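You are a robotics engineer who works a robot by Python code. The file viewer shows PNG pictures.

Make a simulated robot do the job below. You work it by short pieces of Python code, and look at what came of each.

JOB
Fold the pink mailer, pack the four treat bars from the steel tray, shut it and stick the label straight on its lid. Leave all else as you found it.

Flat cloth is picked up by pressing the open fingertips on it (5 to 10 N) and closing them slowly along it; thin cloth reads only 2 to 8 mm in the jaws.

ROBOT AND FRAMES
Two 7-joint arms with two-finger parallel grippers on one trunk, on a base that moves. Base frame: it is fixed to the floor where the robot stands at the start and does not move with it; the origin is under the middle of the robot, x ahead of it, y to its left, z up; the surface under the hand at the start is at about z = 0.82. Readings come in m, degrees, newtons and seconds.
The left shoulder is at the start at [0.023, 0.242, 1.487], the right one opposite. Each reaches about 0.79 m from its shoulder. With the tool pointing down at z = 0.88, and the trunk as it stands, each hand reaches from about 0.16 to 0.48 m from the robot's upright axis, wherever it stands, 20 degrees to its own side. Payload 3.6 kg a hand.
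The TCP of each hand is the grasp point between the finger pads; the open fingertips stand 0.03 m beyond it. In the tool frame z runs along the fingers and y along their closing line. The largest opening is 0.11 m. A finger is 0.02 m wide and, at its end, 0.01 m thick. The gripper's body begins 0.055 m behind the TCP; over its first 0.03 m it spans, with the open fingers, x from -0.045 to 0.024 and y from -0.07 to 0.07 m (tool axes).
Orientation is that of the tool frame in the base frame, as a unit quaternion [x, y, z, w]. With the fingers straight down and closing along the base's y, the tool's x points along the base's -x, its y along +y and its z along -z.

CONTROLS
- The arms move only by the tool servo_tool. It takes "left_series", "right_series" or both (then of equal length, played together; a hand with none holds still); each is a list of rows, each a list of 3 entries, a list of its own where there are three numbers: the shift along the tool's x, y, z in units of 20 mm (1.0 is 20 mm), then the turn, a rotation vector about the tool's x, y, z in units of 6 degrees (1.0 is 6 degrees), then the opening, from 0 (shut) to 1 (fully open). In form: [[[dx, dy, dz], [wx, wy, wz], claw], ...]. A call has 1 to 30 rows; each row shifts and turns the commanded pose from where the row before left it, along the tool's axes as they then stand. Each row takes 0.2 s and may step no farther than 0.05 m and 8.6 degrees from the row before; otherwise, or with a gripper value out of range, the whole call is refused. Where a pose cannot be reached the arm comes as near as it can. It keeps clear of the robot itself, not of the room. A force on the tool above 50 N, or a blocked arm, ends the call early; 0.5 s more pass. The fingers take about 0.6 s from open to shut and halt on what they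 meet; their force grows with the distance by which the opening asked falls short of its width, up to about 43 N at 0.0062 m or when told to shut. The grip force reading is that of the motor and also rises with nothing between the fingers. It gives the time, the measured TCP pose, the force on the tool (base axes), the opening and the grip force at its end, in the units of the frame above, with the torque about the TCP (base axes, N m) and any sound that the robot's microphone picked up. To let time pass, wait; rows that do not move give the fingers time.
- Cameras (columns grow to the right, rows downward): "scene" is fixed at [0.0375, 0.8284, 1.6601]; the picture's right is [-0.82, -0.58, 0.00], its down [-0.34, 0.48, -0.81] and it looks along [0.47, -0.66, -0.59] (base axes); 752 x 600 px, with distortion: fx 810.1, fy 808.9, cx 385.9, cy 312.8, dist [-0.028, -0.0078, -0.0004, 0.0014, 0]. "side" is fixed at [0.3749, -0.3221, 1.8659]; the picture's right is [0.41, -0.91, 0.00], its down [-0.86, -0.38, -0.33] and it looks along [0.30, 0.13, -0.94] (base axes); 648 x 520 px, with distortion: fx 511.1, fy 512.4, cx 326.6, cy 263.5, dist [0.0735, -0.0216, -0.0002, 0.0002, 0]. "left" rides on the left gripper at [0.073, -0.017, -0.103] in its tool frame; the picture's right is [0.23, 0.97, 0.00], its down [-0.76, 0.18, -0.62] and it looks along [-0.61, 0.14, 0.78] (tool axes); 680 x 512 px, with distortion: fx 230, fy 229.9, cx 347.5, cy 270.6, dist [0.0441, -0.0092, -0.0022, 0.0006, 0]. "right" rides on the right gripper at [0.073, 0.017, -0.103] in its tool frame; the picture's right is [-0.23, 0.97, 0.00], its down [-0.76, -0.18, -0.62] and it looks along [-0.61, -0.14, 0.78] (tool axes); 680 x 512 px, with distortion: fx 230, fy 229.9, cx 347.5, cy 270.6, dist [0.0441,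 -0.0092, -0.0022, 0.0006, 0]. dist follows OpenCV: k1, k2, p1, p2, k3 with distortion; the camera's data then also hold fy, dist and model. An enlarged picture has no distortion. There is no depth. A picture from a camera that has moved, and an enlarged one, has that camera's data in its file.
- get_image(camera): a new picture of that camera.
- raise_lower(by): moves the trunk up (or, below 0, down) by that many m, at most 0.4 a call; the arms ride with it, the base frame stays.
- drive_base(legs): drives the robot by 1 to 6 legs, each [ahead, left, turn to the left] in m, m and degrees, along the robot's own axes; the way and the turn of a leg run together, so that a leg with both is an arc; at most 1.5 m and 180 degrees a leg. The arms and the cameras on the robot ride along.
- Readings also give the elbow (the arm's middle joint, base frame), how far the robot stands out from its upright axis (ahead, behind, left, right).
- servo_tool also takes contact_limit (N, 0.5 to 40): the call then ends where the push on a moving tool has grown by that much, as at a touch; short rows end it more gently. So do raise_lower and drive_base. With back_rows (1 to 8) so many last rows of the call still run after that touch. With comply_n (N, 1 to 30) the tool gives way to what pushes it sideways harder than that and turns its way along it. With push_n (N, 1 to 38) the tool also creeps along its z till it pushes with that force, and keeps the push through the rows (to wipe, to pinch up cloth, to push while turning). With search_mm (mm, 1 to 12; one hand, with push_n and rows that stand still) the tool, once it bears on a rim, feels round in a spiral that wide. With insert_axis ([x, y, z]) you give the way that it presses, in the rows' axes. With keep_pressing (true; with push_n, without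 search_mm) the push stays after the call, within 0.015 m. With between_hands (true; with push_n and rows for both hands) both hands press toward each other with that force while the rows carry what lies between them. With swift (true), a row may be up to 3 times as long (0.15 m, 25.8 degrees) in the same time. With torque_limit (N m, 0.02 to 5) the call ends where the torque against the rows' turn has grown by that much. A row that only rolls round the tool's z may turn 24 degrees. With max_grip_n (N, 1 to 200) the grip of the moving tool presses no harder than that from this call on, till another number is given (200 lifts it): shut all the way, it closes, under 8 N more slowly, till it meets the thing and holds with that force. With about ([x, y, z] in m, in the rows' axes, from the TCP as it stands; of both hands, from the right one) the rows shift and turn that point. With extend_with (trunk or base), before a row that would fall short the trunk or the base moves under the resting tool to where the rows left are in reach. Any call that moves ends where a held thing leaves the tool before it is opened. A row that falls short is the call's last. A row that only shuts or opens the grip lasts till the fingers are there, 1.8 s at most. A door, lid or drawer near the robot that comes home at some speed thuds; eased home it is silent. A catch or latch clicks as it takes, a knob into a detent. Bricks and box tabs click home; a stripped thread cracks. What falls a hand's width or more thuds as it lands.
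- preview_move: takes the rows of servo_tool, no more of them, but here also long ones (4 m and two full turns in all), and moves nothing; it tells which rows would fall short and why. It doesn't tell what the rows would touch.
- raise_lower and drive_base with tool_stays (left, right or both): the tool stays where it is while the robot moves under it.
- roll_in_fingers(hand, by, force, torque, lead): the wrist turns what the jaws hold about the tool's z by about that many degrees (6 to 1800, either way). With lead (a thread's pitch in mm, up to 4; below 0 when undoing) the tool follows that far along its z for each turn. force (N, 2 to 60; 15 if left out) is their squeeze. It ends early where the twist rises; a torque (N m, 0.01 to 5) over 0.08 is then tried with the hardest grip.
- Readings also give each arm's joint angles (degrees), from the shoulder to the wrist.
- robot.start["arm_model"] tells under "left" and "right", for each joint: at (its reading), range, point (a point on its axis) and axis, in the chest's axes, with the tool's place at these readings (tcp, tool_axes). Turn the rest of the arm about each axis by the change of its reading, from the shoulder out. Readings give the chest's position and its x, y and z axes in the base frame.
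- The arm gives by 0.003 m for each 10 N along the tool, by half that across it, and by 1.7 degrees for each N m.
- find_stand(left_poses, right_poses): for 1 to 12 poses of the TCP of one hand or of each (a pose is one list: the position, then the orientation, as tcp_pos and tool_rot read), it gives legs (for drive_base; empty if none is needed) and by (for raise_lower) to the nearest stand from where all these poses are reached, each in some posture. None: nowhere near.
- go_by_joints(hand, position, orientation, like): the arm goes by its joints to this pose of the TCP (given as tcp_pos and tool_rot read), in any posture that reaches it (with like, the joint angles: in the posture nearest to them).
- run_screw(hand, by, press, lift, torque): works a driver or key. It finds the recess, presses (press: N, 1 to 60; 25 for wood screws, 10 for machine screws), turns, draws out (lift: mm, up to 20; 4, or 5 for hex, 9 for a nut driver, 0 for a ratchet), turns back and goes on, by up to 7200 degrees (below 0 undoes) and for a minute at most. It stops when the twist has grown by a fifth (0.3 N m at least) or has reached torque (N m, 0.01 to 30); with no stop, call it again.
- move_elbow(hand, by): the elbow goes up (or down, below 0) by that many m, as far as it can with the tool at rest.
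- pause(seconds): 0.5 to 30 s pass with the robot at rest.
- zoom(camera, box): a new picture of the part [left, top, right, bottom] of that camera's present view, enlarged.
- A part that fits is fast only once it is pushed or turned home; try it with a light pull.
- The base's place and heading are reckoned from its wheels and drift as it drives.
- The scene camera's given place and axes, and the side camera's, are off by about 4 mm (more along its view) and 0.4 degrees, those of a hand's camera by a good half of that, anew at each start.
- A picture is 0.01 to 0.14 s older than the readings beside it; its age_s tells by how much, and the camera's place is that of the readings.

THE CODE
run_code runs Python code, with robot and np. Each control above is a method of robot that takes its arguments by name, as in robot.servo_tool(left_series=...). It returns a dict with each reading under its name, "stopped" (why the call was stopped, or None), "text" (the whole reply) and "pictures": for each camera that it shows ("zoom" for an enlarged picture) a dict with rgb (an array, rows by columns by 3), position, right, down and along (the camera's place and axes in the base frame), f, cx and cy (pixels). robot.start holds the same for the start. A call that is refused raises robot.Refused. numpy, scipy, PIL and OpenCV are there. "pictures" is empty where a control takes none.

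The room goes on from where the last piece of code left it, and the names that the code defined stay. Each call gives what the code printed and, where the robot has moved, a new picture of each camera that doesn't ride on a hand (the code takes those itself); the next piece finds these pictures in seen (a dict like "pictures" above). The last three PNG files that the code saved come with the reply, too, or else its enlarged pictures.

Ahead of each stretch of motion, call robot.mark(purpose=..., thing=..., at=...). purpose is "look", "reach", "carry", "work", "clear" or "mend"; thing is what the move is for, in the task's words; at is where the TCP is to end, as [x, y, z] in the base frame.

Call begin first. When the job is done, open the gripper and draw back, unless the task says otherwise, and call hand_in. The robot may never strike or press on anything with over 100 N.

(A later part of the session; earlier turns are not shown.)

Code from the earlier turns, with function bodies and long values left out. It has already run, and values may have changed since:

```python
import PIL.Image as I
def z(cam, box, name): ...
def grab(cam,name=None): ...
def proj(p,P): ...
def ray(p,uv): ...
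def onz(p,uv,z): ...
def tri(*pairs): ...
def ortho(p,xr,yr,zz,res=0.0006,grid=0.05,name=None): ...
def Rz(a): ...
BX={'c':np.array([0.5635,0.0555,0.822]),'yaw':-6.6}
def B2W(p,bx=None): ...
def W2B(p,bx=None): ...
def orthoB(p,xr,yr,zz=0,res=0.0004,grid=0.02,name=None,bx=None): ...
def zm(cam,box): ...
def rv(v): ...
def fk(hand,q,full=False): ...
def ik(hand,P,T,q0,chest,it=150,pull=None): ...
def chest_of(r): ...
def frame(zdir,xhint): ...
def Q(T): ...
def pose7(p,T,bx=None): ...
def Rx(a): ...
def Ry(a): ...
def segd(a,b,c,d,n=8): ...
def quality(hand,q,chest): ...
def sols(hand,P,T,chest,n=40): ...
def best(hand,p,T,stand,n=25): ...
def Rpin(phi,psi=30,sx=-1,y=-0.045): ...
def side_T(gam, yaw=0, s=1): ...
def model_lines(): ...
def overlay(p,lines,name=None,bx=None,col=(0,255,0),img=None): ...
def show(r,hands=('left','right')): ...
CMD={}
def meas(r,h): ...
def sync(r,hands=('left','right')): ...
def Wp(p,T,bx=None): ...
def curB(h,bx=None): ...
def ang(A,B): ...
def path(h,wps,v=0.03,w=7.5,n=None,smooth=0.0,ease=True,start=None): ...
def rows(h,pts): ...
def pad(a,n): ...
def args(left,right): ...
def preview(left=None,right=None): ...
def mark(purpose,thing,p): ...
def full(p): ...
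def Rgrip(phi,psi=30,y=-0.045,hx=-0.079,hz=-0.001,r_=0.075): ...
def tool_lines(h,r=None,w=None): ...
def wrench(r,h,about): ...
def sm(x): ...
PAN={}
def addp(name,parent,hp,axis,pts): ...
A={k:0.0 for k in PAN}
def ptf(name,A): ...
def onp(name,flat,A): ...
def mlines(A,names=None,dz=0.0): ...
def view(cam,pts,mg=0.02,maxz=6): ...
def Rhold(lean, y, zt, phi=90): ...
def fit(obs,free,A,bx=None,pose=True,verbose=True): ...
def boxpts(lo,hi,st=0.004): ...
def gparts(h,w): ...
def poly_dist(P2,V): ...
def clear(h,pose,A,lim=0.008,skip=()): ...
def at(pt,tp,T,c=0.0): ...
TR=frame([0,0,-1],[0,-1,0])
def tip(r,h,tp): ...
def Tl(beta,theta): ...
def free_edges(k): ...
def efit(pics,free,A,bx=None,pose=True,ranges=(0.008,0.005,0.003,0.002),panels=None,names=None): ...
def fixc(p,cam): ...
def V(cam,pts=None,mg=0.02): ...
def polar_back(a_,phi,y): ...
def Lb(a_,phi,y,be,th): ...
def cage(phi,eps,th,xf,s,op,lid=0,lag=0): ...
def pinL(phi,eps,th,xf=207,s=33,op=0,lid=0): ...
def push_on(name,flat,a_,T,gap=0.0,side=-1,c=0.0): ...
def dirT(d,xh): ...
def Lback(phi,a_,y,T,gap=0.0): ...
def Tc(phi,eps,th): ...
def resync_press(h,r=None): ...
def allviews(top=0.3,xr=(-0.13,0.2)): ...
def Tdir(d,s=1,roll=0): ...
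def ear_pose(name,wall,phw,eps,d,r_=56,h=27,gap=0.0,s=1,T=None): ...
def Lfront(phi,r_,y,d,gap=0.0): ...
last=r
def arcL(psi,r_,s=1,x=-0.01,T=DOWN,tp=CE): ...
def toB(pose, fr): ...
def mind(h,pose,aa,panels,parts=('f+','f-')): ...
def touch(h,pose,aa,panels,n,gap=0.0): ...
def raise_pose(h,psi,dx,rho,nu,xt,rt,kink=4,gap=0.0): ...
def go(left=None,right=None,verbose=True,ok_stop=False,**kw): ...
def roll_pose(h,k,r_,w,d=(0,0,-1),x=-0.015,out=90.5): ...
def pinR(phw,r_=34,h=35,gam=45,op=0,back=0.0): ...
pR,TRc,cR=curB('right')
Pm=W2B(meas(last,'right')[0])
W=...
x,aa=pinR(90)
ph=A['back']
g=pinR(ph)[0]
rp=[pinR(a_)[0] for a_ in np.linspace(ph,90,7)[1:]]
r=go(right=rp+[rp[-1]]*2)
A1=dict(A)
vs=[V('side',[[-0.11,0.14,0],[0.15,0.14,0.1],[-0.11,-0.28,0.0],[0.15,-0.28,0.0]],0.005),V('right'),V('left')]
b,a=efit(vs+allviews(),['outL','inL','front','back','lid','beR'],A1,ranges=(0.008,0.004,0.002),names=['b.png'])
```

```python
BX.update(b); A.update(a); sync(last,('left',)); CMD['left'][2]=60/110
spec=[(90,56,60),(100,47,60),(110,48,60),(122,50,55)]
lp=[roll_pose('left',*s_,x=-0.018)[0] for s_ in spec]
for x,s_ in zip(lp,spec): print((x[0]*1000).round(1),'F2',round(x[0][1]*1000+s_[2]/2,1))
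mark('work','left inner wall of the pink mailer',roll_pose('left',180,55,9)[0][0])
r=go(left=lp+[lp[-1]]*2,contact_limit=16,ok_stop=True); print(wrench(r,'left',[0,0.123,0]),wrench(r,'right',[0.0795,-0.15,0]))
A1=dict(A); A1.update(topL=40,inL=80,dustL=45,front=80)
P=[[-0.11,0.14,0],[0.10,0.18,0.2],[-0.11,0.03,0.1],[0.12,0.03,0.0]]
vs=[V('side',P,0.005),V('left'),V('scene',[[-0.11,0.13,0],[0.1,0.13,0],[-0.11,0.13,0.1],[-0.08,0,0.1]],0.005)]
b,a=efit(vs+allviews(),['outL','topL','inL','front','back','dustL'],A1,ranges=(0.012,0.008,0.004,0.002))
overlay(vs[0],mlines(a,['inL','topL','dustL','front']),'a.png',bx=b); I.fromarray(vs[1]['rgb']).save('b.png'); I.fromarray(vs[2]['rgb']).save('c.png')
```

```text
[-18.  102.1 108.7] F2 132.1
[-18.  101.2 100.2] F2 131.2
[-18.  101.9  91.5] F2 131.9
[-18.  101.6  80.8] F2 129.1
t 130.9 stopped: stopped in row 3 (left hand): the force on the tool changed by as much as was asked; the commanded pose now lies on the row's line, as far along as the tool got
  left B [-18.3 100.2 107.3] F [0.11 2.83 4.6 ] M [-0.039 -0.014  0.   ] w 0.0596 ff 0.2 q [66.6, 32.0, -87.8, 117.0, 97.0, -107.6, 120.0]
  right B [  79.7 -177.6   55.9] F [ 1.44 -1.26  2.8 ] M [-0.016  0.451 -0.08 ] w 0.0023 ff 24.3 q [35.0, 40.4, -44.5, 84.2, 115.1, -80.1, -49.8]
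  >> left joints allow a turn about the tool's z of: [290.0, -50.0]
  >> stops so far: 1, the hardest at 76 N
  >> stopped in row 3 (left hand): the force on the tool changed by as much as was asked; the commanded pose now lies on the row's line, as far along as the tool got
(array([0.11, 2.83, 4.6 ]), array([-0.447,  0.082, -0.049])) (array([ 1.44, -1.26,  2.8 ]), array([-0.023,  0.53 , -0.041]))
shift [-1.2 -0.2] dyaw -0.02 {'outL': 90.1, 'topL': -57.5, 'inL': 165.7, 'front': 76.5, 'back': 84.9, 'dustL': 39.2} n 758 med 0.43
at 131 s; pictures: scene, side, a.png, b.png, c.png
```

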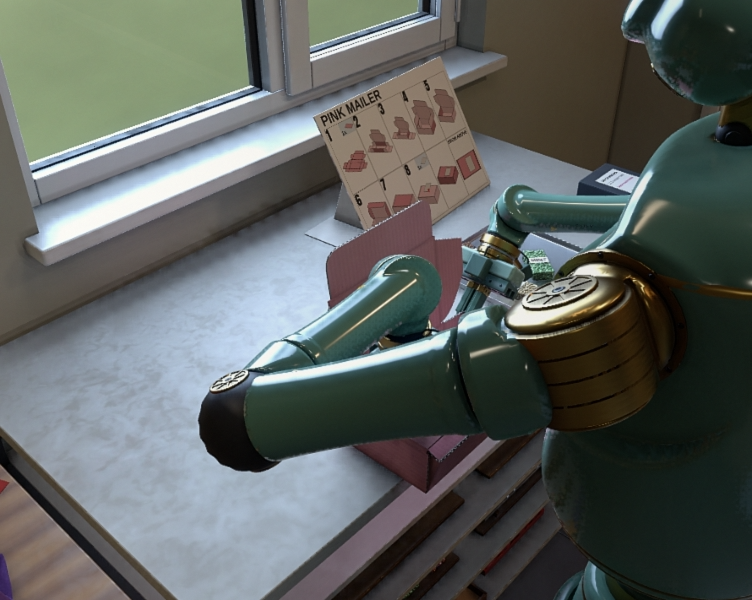

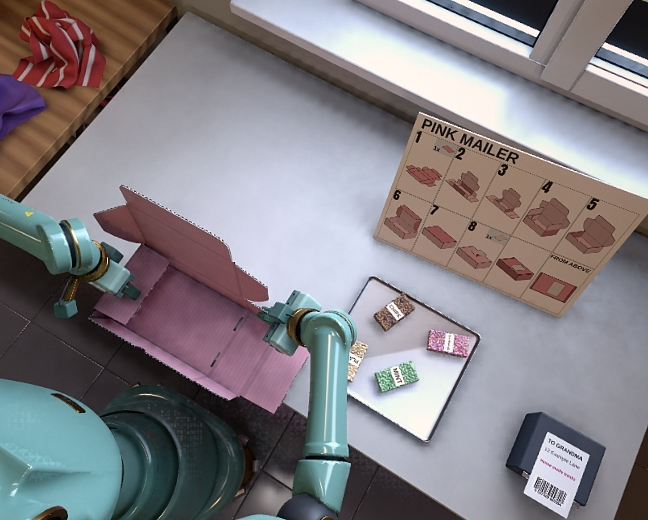

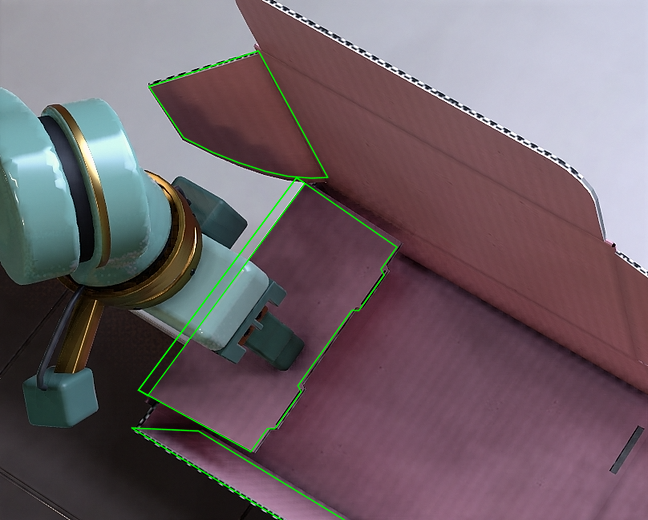

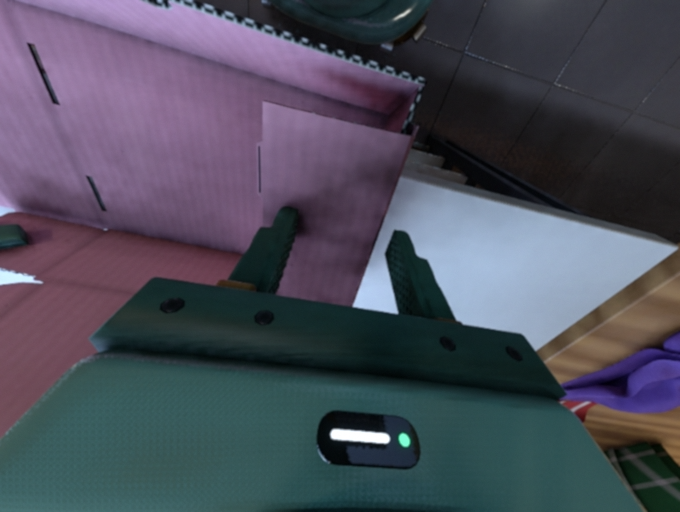

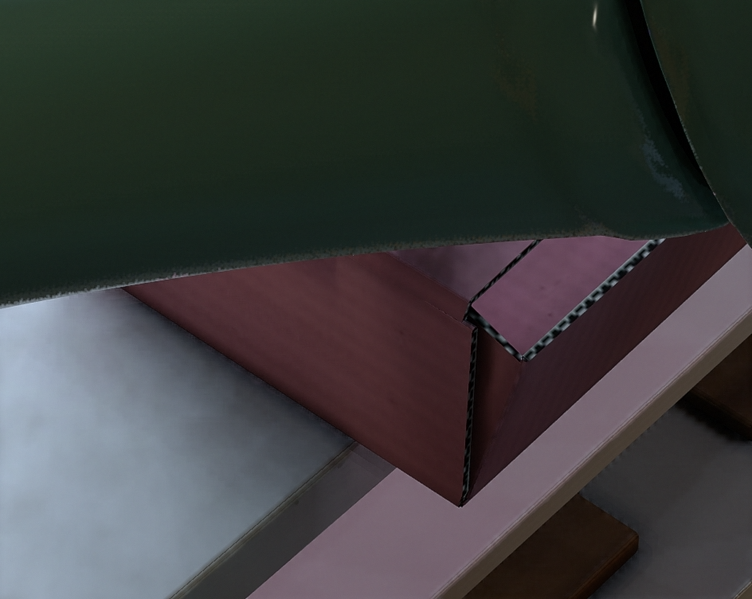

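```python
A1=dict(A); A1.update(outL=90,topL=45,inL=47,front=76.5,back=85,dustL=39)
p1=V('scene',[[-0.095,0.125,0.06],[-0.05,0.125,0.085]],0.01); p2=fixc(zm('left',[350,60,450,150]),'left'); p3=V('right',[[-0.09,0.12,0.0],[0.08,0.12,0.08],[-0.09,0.05,0.08]],0.01)
I.fromarray(np.hstack([p1['rgb'][:513],p2['rgb'][:513]])).save('a.png')
I.fromarray(np.hstack([overlay(p1,mlines(A1,['outL','topL','inL','feL','front']))[:513],overlay(p2,mlines(A1,['outL','topL','inL','feL','front']))[:513]])).save('b.png')
I.fromarray(np.clip(p3['rgb']*2.2,0,255).astype(np.uint8)).save('c.png')
```

```text
at 131 s; pictures: a.png, b.png, c.png
```

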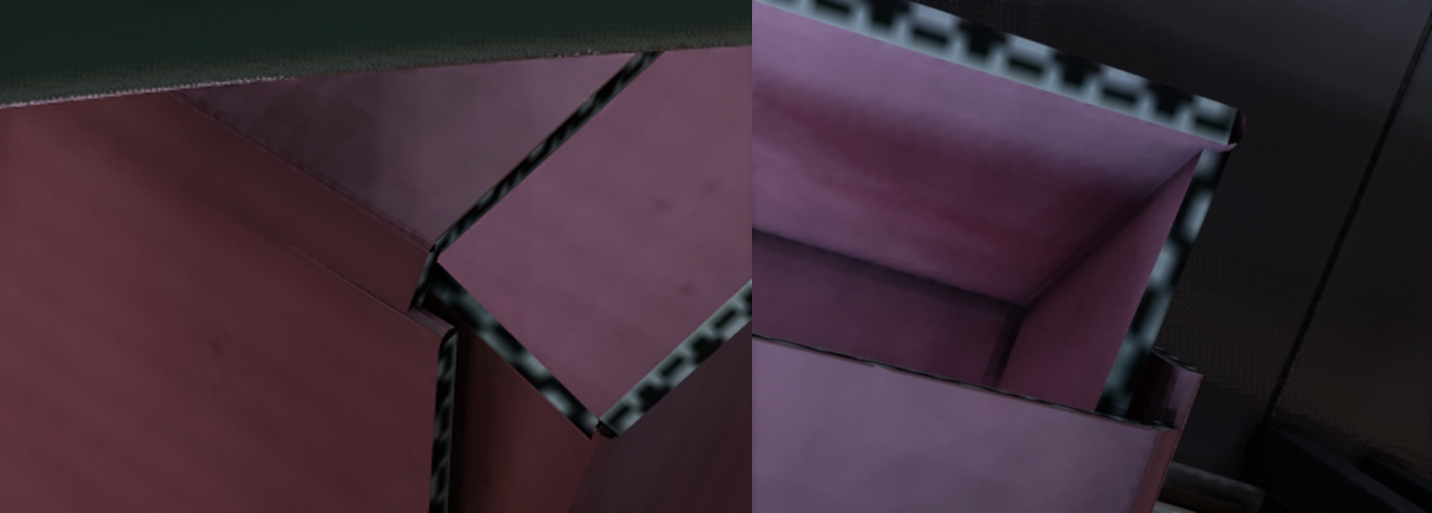

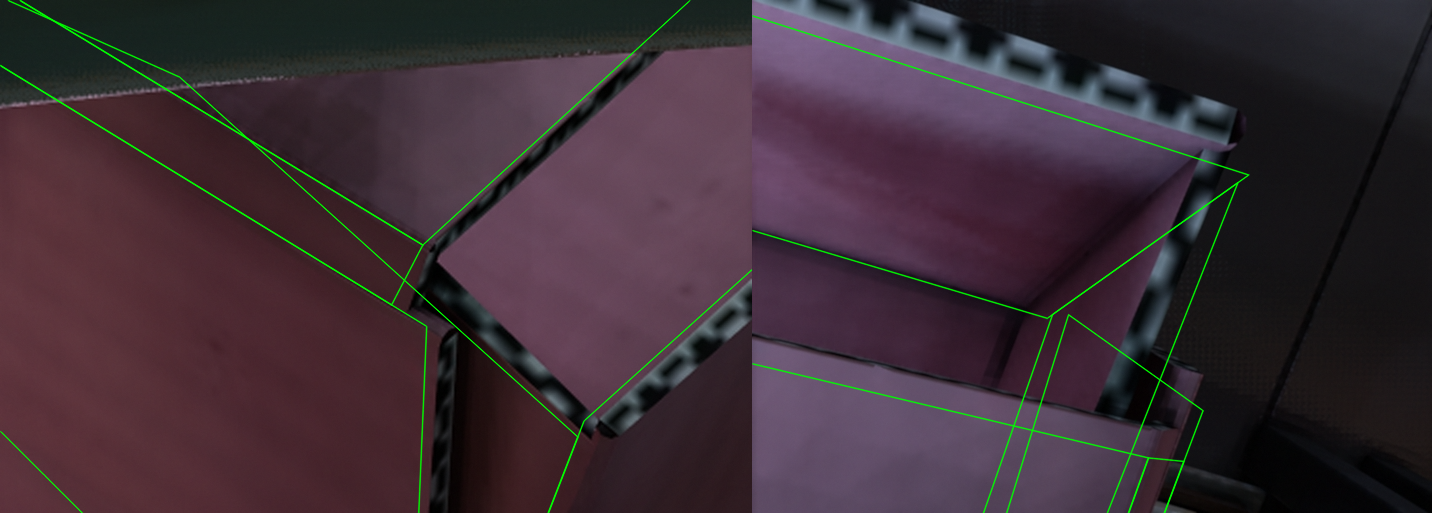

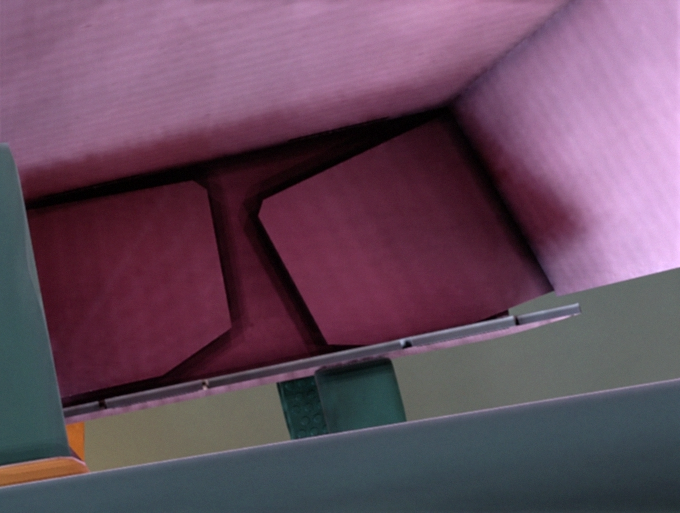

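```python
BX.update(b); A.update(outL=90,topL=42,inL=50,front=76.5,back=85,dustL=39,feL=97,beL=90,lid=0)
def diag(a_,tau,D2,toff,P1c,z1):
    """F2 pad edge at c-distance D2, F1 pad edge at c-distance P1c and height z1"""
    ar,tr=np.radians(a_),np.radians(tau); c=np.array([-np.sin(ar),np.cos(ar),0]); t=np.array([np.cos(ar),np.sin(ar),0]); ez=np.array([0,0,1.])
    zt=-ez*np.cos(tr)-c*np.sin(tr); T=frame(zt,-t)
    t0=np.array([-0.080,0.1245,0])@t+toff/1000; w=(D2-P1c)/1000/np.cos(tr)
    P1=c*P1c/1000+t*t0+ez*z1/1000
    return at(P1,[0,-w/2,0.03],T,w/0.11)
def diag_k(k,r_,tau,D2,toff,split=0.47):
    aa=dict(A); aa.update(outL=90,topL=k*split,inL=k*(1-split),front=88,feL=90)
    X=onp('inL',(0,202.5+r_,-1.5),aa)*1000
    tc=31.47+toff+10; x=tc/0.70711-X[1]; P1c=(X[1]-x)*0.70711
    return diag(45,tau,D2,toff,P1c,X[2]),aa
p0,T0,c0=curB('left'); print(p0, (W2B(meas(last,'left')[0])))
def F1at(a_,tau,w,P1):
    ar,tr=np.radians(a_),np.radians(tau); c=np.array([-np.sin(ar),np.cos(ar),0]); t=np.array([np.cos(ar),np.sin(ar),0]); ez=np.array([0,0,1.])
    return at(np.array(P1)/1000,[0,-w/2000,0.03],frame(-ez*np.cos(tr)-c*np.sin(tr),-t),w/110)
tr_=[F1at(7,1.5,66,(-19,70,77.5)),F1at(14,3,72,(-21,69,77.6)),F1at(21,5,79,(-24,68,77.7)),F1at(28,7,86,(-27,67,77.7)),F1at(35,9,92,(-29,66,77.6)),F1at(41,10.5,97,(-31,65.5,77.5)),F1at(45,11,97,(-32,65.4,77.3))]
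for x in tr_: print((x[0]*1000).round(),clear('left',x,A,0.008))
push=[diag(45,11,157,-6,69,77),diag(45,11,151,-2,68,76.3),diag(45,10.5,146.5,2,66.5,75.5)]
for x in push: print((x[0]*1000).round(),round(x[2]*110,1))
st4=[diag_k(*s_) for s_ in [(102,46,9,145.8,3),(112,47,7,145.5,3),(124,49,4,145.3,3),(136,51,1,145.3,3),(148,52,0,145.3,3),(158,53,0,145.3,3),(166,54,0,145.3,3),(173,54,0,145.0,3),(180,54,0,144.6,3)]]
for x,aa in st4: print((x[0]*1000).round(),round(x[2]*110,1),clear('left',x,aa,0.006))
preview(left=tr_+push+[x for x,_ in st4])
```

```text
[-0.01714289  0.10045106  0.1073    ] [-0.01714289  0.10045106  0.1073    ]
[-23. 104. 107.] {'f-/inL': np.float64(0.0)}
[-30. 105. 106.] {'f-/inL': np.float64(0.0)}
[-39. 107. 104.] {'f-/inL': np.float64(0.0)}
[-49. 108. 102.] {'f-/inL': np.float64(0.0)}
[-58. 107. 100.] {'f-/inL': np.float64(0.0)}
[-66. 106.  98.] {'f-/inL': np.float64(0.0)}
[-70. 103.  97.] {'f-/inL': np.float64(0.0)}
[-66. 102.  98.] 89.6
[-61. 102.  98.] 84.6
[-56. 103.  98.] 81.4
[-51. 100.  92.] 87.8 {'f+/front': np.float64(2.3), 'f+/feL': np.float64(2.3), 'f+/outL': np.float64(1.3), 'f-/inL': np.float64(0.0)}
[-51. 100.  85.] 85.8 {'f+/front': np.float64(2.2), 'f+/feL': np.float64(2.2), 'f+/outL': np.float64(1.1), 'f-/inL': np.float64(0.0)}
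[-51. 100.  78.] 81.9 {'f+/front': np.float64(2.1), 'f+/feL': np.float64(2.1), 'f+/outL': np.float64(0.9), 'f-/inL': np.float64(0.0)}
[-52. 101.  70.] 75.1 {'f+/front': np.float64(2.1), 'f+/feL': np.float64(2.1), 'f+/outL': np.float64(0.9), 'f+/topL': np.float64(4.8), 'f-/inL': np.float64(0.0)}
[-56. 104.  62.] 64.5 {'f+/front': np.float64(1.5), 'f+/feL': np.float64(1.9), 'f+/outL': np.float64(0.9), 'f+/topL': np.float64(4.3), 'f-/inL': np.float64(0.0)}
[-59. 108.  57.] 54.0 {'f+/front': np.float64(1.6), 'f+/feL': np.float64(2.0), 'f+/outL': np.float64(0.9), 'f+/topL': np.float64(4.6), 'f-/inL': np.float64(0.0)}
[-63. 111.  53.] 44.7 {'f+/front': np.float64(1.6), 'f+/feL': np.float64(2.1), 'f+/outL': np.float64(0.9), 'f+/topL': np.float64(4.7), 'f-/inL': np.float64(0.0)}
[-66. 114.  51.] 35.3 {'f+/front': np.float64(1.3), 'f+/feL': np.float64(1.9), 'f+/outL': np.float64(0.6), 'f+/topL': np.float64(4.3), 'f-/inL': np.float64(0.0)}
[-69. 118.  50.] 25.7 {'f+/front': np.float64(0.9), 'f+/feL': np.float64(1.5), 'f+/outL': np.float64(0.4), 'f+/topL': np.float64(4.0), 'f-/feL': np.float64(2.8), 'f-/outL': np.float64(5.3), 'f-/topL': np.float64(0.8), 'f-/inL': np.float64(0.0)}
every row is in reach
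at 131 s; pictures: scene, side
```

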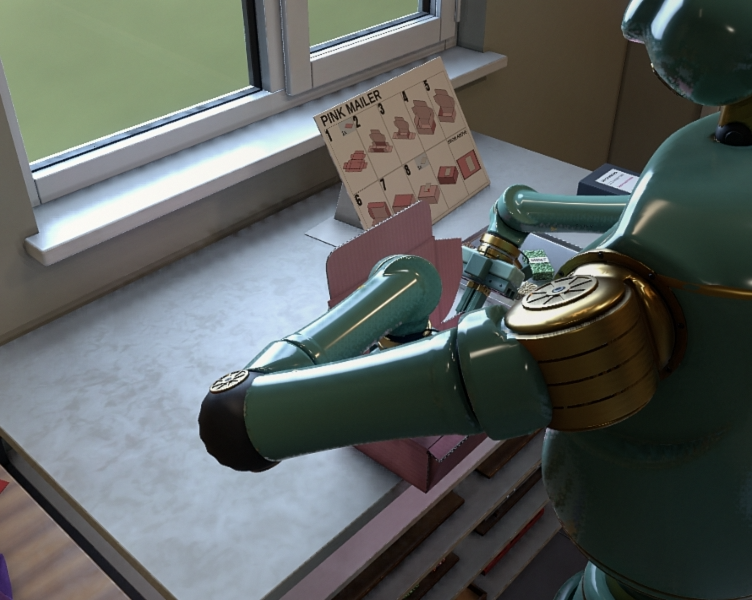

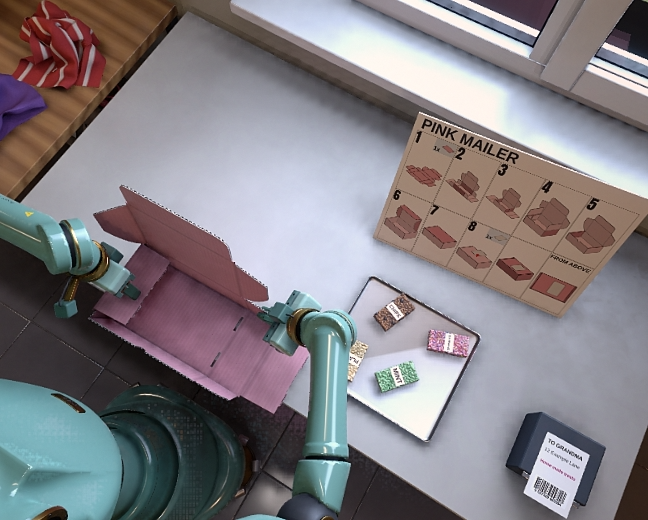

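```python
import inspect
from PIL import Image
pv=allviews()
overlay(pv[0],mlines(A),'a.png'); overlay(pv[1],mlines(A),'b.png')
pl=V('left'); Image.fromarray(pl['rgb']).resize((1360,1024)).save('c.png')
```

```text
at 131 s; pictures: a.png, b.png, c.png
```

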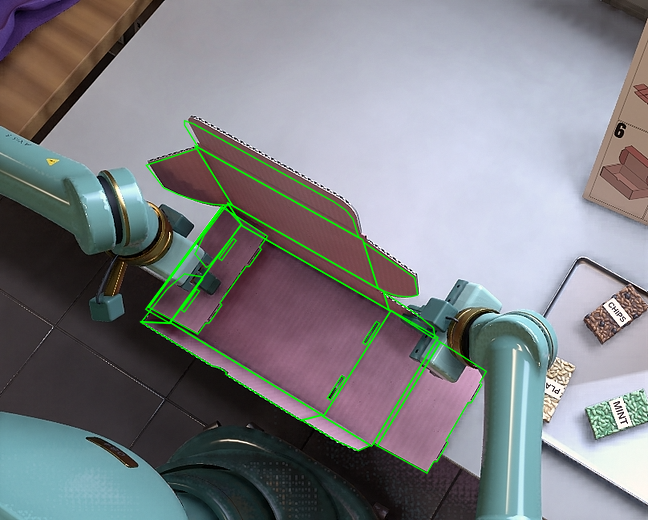

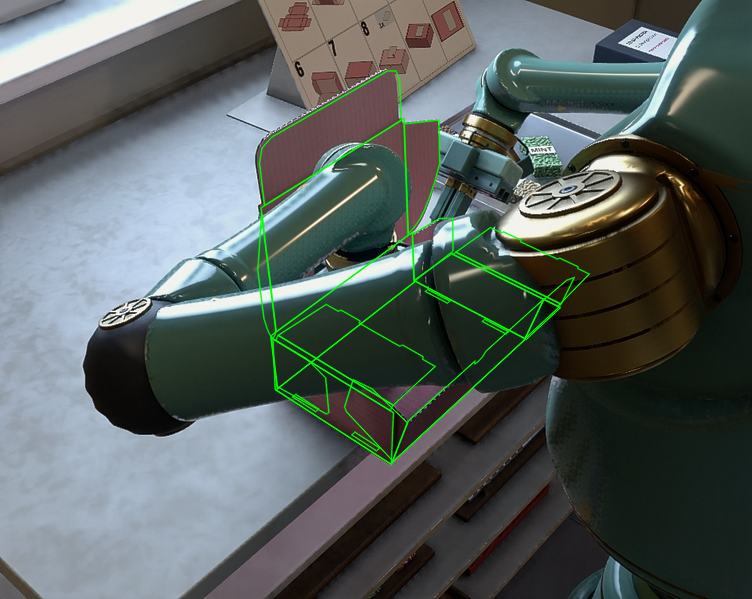

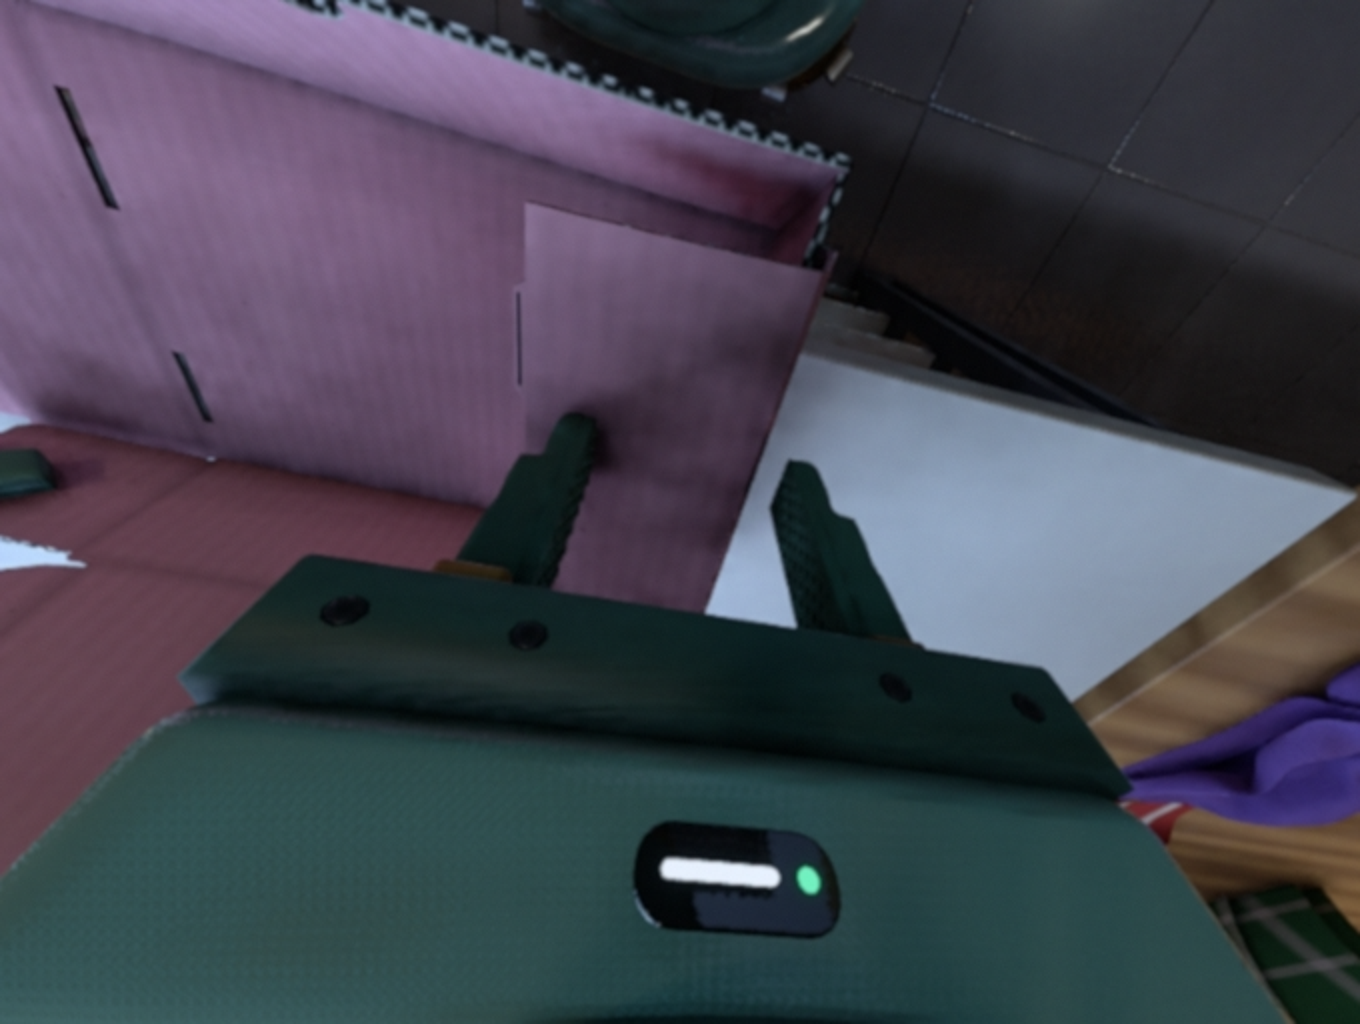

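```python
print({k:(v['parent'],(v['pts'][:,:2]*1000).round(1).tolist()) for k,v in PAN.items() if k in ('feL','dustL','tuck','lid','inL','front')})
for x,aa in st4: print(round(aa['topL']+aa['inL']),clear('left',x,aa))
```

```text
{'front': ('base', [[-79.0, -120.5], [-151.5, -120.5], [-151.5, -10.0], [-144.5, -7.0], [-141.5, 0.0], [-144.5, 7.0], [-151.5, 10.0], [-151.5, 120.5], [-79.0, 120.5]]), 'lid': ('back', [[152.5, -112.5], [306.5, -112.5], [306.5, 112.5], [152.5, 112.5]]), 'tuck': ('lid', [[306.5, -107.5], [354.0, -107.5], [368.0, -102.0], [373.5, -88.0], [373.5, 88.0], [368.0, 102.0], [354.0, 107.5], [306.5, 107.5]]), 'feL': ('front', [[-82.0, 120.5], [-82.0, 191.5], [-86.0, 195.5], [-133.0, 195.5], [-146.0, 171.0], [-149.0, 120.5]]), 'inL': ('topL', [[-76.0, 202.5], [-73.0, 274.5], [-57.0, 274.5], [-55.0, 278.0], [-29.0, 278.0], [-27.0, 274.5], [27.0, 274.5], [29.0, 278.0], [55.0, 278.0], [57.0, 274.5], [73.5, 274.5], [76.5, 202.5]]), 'dustL': ('lid', [[155.0, 112.5], [156.5, 122.0], [162.0, 134.0], [171.0, 144.5], [185.0, 156.0], [200.0, 166.0], [220.0, 176.0], [277.0, 176.0], [300.0, 112.5]])}
102 {'f+/front': np.float64(2.3), 'f+/feL': np.float64(2.3), 'f+/outL': np.float64(1.3), 'f+/topL': np.float64(7.3), 'f-/inL': np.float64(0.0)}
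112 {'f+/front': np.float64(2.2), 'f+/feL': np.float64(2.2), 'f+/outL': np.float64(1.1), 'f+/topL': np.float64(7.2), 'f-/inL': np.float64(0.0)}
124 {'f+/front': np.float64(2.1), 'f+/feL': np.float64(2.1), 'f+/outL': np.float64(0.9), 'f+/topL': np.float64(6.4), 'f-/inL': np.float64(0.0)}
136 {'f+/front': np.float64(2.1), 'f+/feL': np.float64(2.1), 'f+/outL': np.float64(0.9), 'f+/topL': np.float64(4.8), 'f-/inL': np.float64(0.0)}
148 {'f+/front': np.float64(1.5), 'f+/feL': np.float64(1.9), 'f+/outL': np.float64(0.9), 'f+/topL': np.float64(4.3), 'f+/inL': np.float64(7.7), 'f-/inL': np.float64(0.0)}
158 {'f+/front': np.float64(1.6), 'f+/feL': np.float64(2.0), 'f+/outL': np.float64(0.9), 'f+/topL': np.float64(4.6), 'f+/inL': np.float64(7.8), 'f-/inL': np.float64(0.0)}
166 {'f+/front': np.float64(1.6), 'f+/feL': np.float64(2.1), 'f+/outL': np.float64(0.9), 'f+/topL': np.float64(4.7), 'f+/inL': np.float64(7.8), 'f-/inL': np.float64(0.0)}
173 {'f+/front': np.float64(1.3), 'f+/feL': np.float64(1.9), 'f+/outL': np.float64(0.6), 'f+/topL': np.float64(4.3), 'f+/inL': np.float64(7.6), 'f-/topL': np.float64(7.2), 'f-/inL': np.float64(0.0)}
180 {'f+/front': np.float64(0.9), 'f+/feL': np.float64(1.5), 'f+/outL': np.float64(0.4), 'f+/topL': np.float64(4.0), 'f+/inL': np.float64(7.1), 'f-/feL': np.float64(2.8), 'f-/outL': np.float64(5.3), 'f-/topL': np.float64(0.8), 'f-/inL': np.float64(0.0)}
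at 131 s; pictures: none, as the robot has not moved
```

```python
mark('work','pink mailer: left inner wall and front wall',push[-1][0])
r=go(left=tr_,ok_stop=True,contact_limit=14)
pl=V('left'); Image.fromarray(pl['rgb']).resize((1020,768)).save('c.png')
ps=V('side',[[-.11,.16,0],[-.11,.0,0],[.09,.16,.1],[.09,0,.1]],0.01); overlay(ps,mlines(A),'a.png')
```

```text
t 133.5 stopped: None
  left B [-68.4 103.1  98.6] F [ 2.7  -0.83  2.4 ] M [-0.143 -0.176  0.01 ] w 0.0976 ff 1.6 q [58.8, 37.8, -89.9, 131.8, 78.0, -103.7, 171.5]
  right B [  80.6 -176.    56.3] F [-0.11  1.09  4.  ] M [-0.005  0.442  0.03 ] w 0.0021 ff 24.7 q [35.1, 40.3, -44.6, 84.2, 115.1, -80.2, -49.8]
  >> left joints allow a turn about the tool's z of: [360.0, 0.0]
  >> stops so far: 1, the hardest at 76 N
at 133 s; pictures: scene, side, c.png, a.png
```

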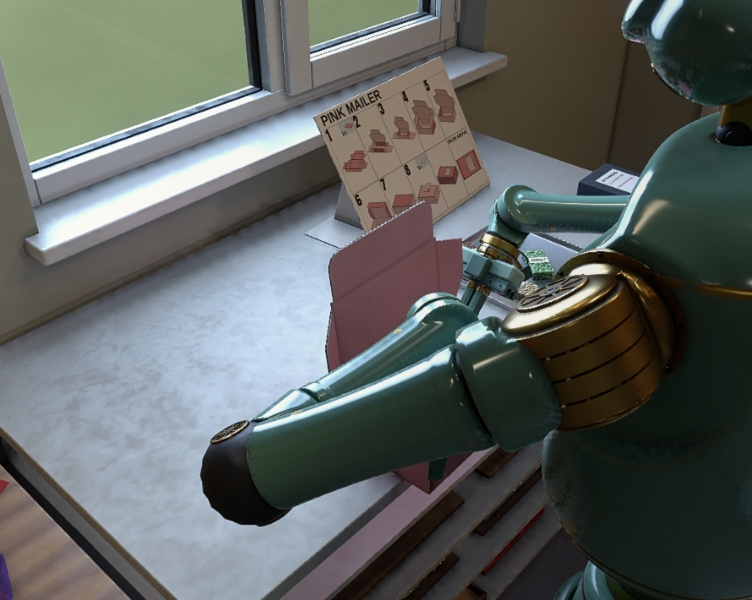

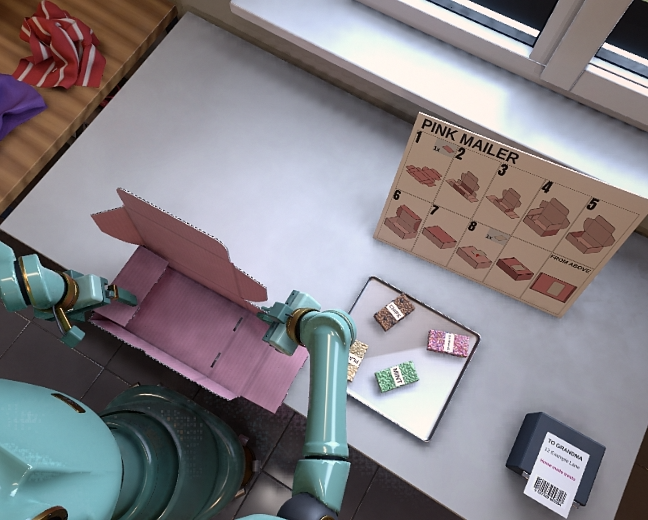

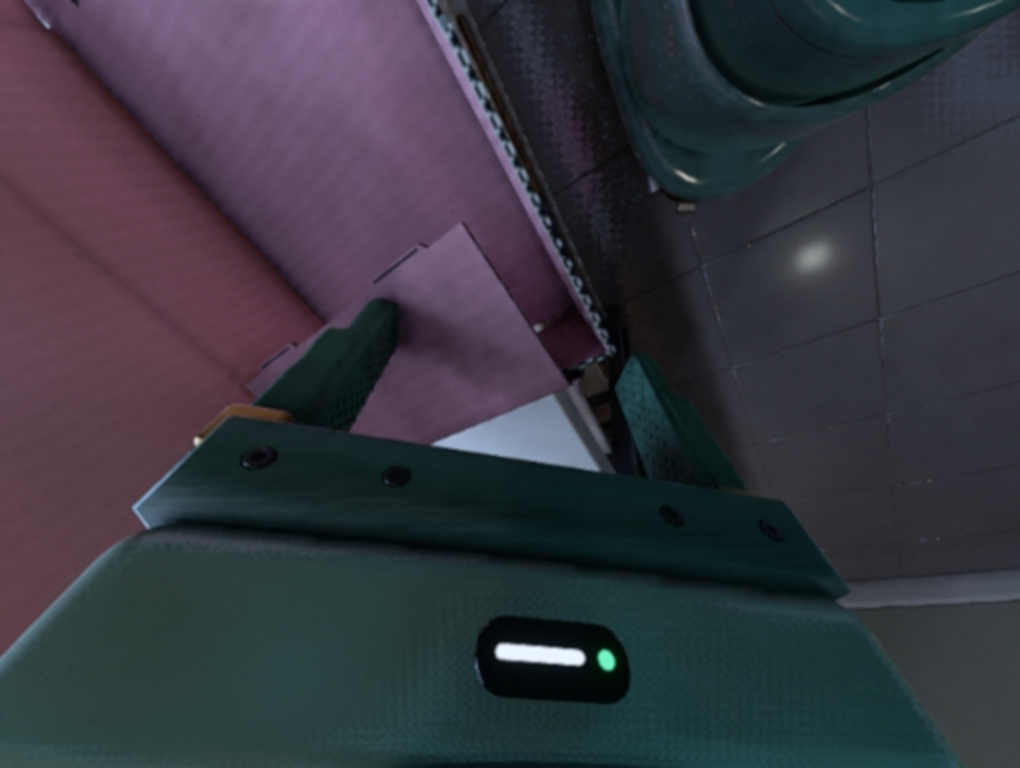

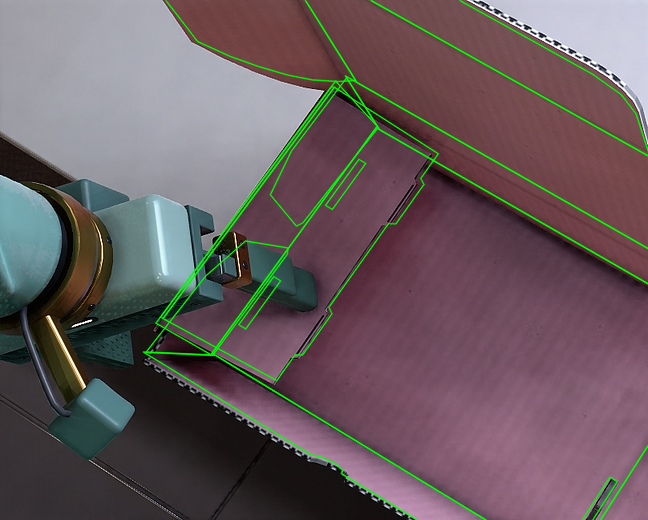

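```python
ps=V('side',[[-.11,.16,0],[-.11,-.28,0],[.09,-.28,0],[.12,.2,.3],[.12,-.2,.3]],0.01)
b,a=efit([ps,V('left'),V('scene',[[-.11,.16,0],[.12,.2,.3],[.12,-.2,.3]],0.01)],['front','back','lid','inL','outL','dustL'],A,names=['a.png','c.png','b.png'])
preview(left=push+[x for x,_ in st4]);
```

```text
shift [-1.6 -0.4] dyaw 0.78 {'front': 76.2, 'back': 86.9, 'lid': -3.6, 'inL': 40.6, 'outL': 90.6, 'dustL': 35.3} n 479 med 0.39
every row is in reach
at 133 s; pictures: scene, side, a.png, c.png, b.png
```

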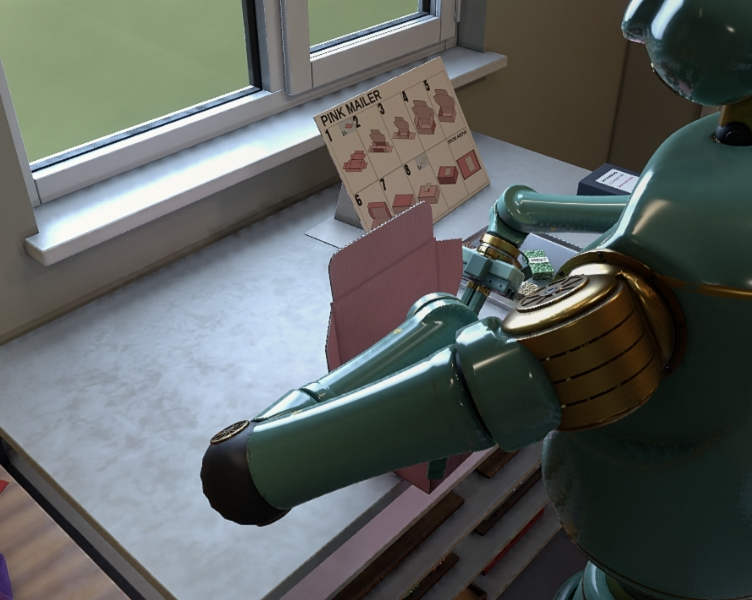

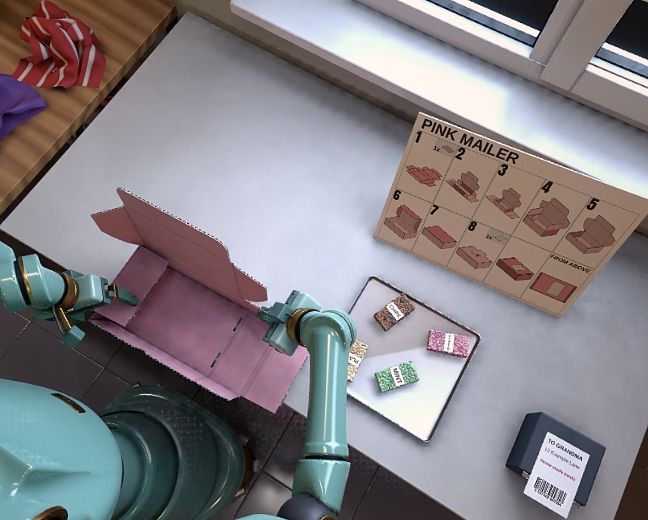

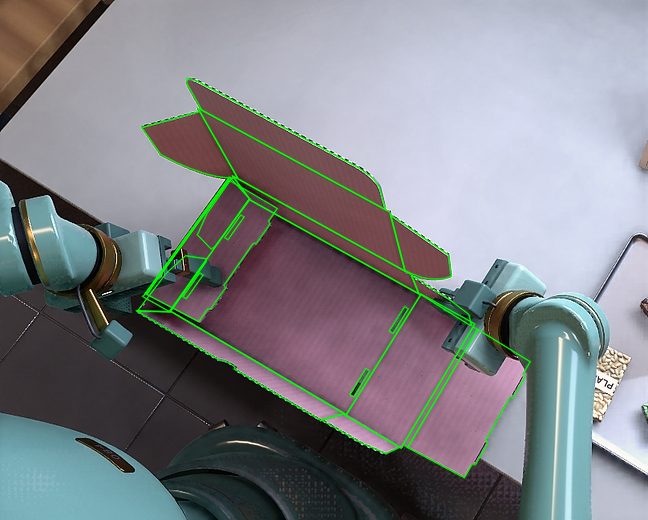

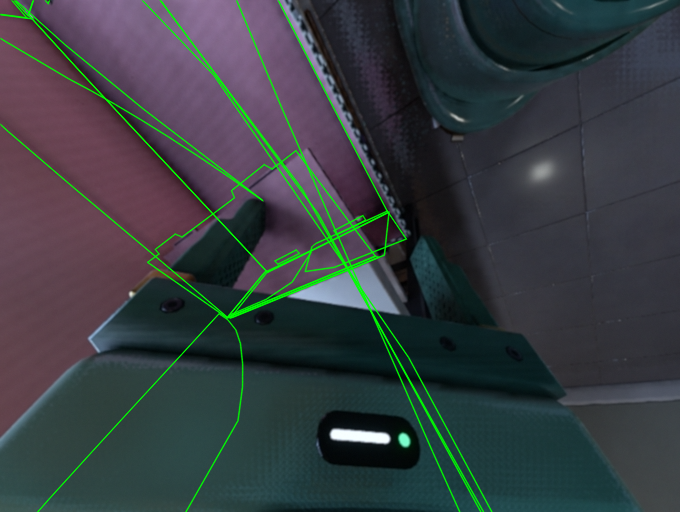

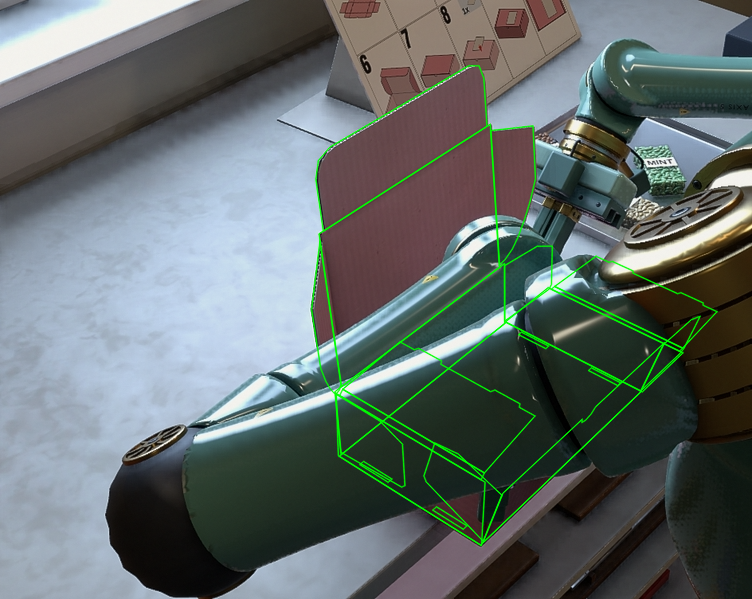

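```python
r=go(left=push,ok_stop=True,contact_limit=14)
ps=V('side',[[-.11,.16,0],[-.11,-.28,0],[.09,-.28,0],[.12,.2,.3],[.12,-.2,.3]],0.01)
A['front']=84
b,a=efit([ps,V('scene',[[-.11,.16,0],[.12,.2,.3],[.12,-.2,.3]],0.01)],['front','back','lid','inL','outL','dustL'],A,names=['a.png'])
pl=V('left'); Image.fromarray(pl['rgb']).resize((1020,768)).save('c.png')
```

```text
t 134.5 stopped: None
  left B [-58.7 102.   99.4] F [-5.21  1.78  6.6 ] M [-0.038 -0.024 -0.32 ] w 0.0822 ff 2.9 q [59.5, 37.6, -89.0, 129.6, 79.8, -102.5, 168.5]
  right B [  81.2 -178.5   55.1] F [ 2.13 -3.1  -0.7 ] M [ 0.067  0.329 -0.17 ] w 0.0021 ff 23.8 q [34.8, 40.4, -44.3, 84.0, 115.1, -79.8, -50.1]
  >> left joints allow a turn about the tool's z of: [350.0, 0.0]
  >> stops so far: 1, the hardest at 76 N
shift [ 3.9 -0.5] dyaw -0.82 {'front': 76.5, 'back': 87.1, 'lid': -3.2, 'inL': 31.1, 'outL': 94.4, 'dustL': 31.2} n 465 med 0.12
at 135 s; pictures: scene, side, a.png, c.png
```

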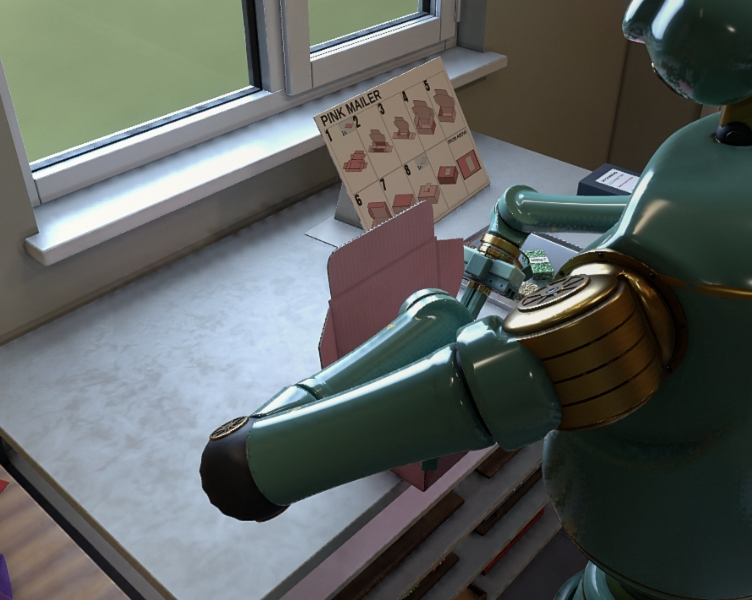

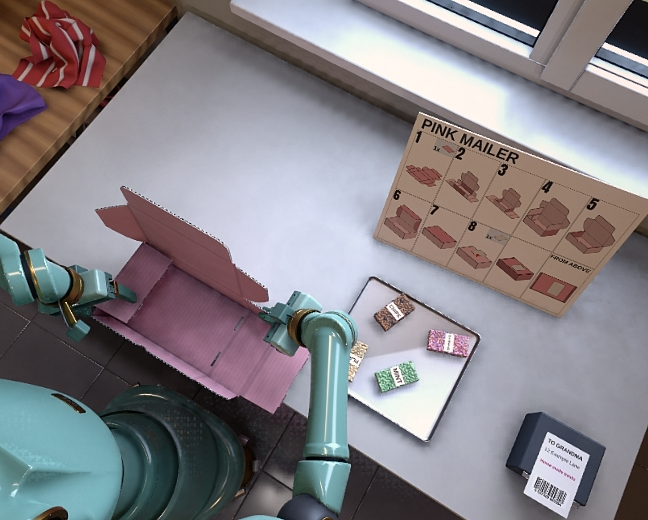

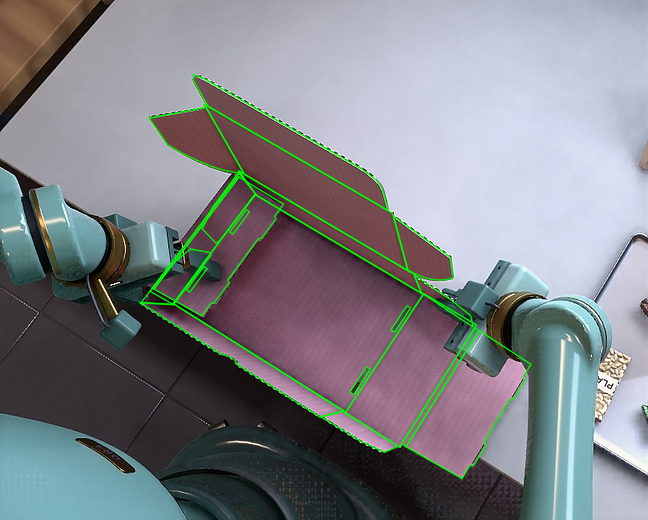

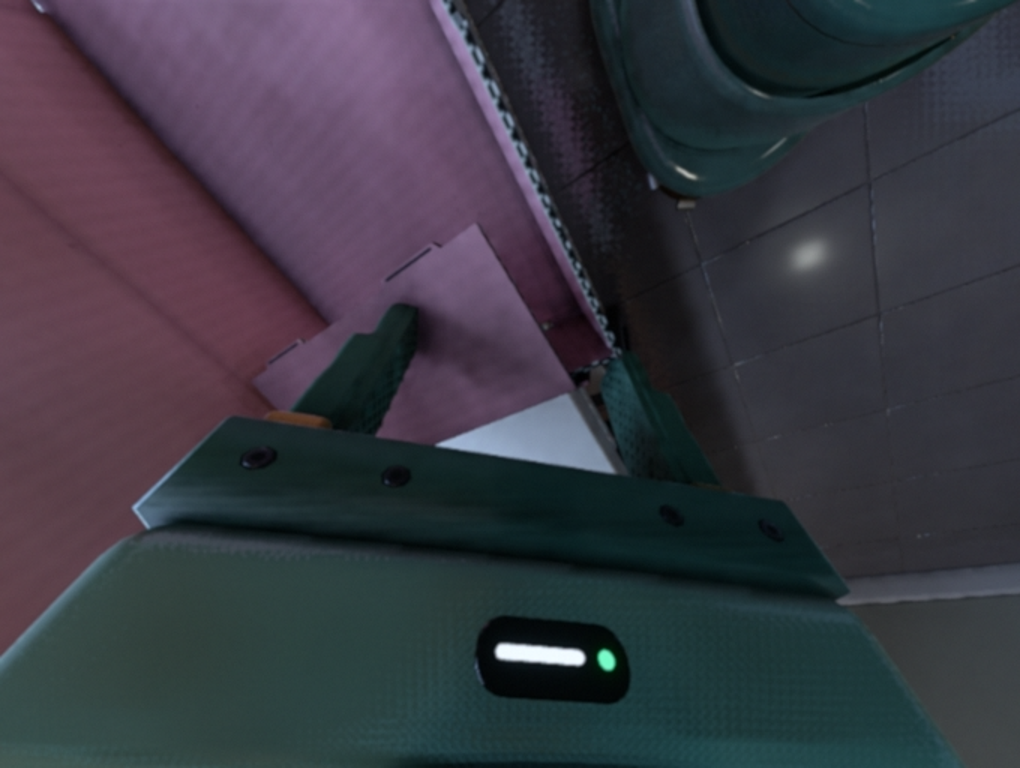

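```python
p1=z('left',[330,170,470,290],'a.png')
p2=V('side',[[-.11,.14,0],[-.11,.04,0],[.09,.14,.08],[.09,.04,.08]],0.01); Image.fromarray(p2['rgb']).resize((1296,1040),Image.LANCZOS).save('b.png')
p3=V('scene',[[-.11,.14,0],[-.11,.04,0],[.0,.14,.08],[.0,.04,.08]],0.01); Image.fromarray(p3['rgb']).save('c.png')
pr=V('right'); 
```

```text
(513, 680, 3) {'position': array([0.3785, 0.1224, 1.0245]), 'right': array([-0.7752,  0.6078, -0.1719]), 'down': array([0.4165, 0.6965, 0.5844]), 'along': array([ 0.4749,  0.3814, -0.7931]), 'f': 992.0, 'cx': 116.7, 'cy': 429.5, 'age_s': 0.015}
at 135 s; pictures: a.png, b.png, c.png
```

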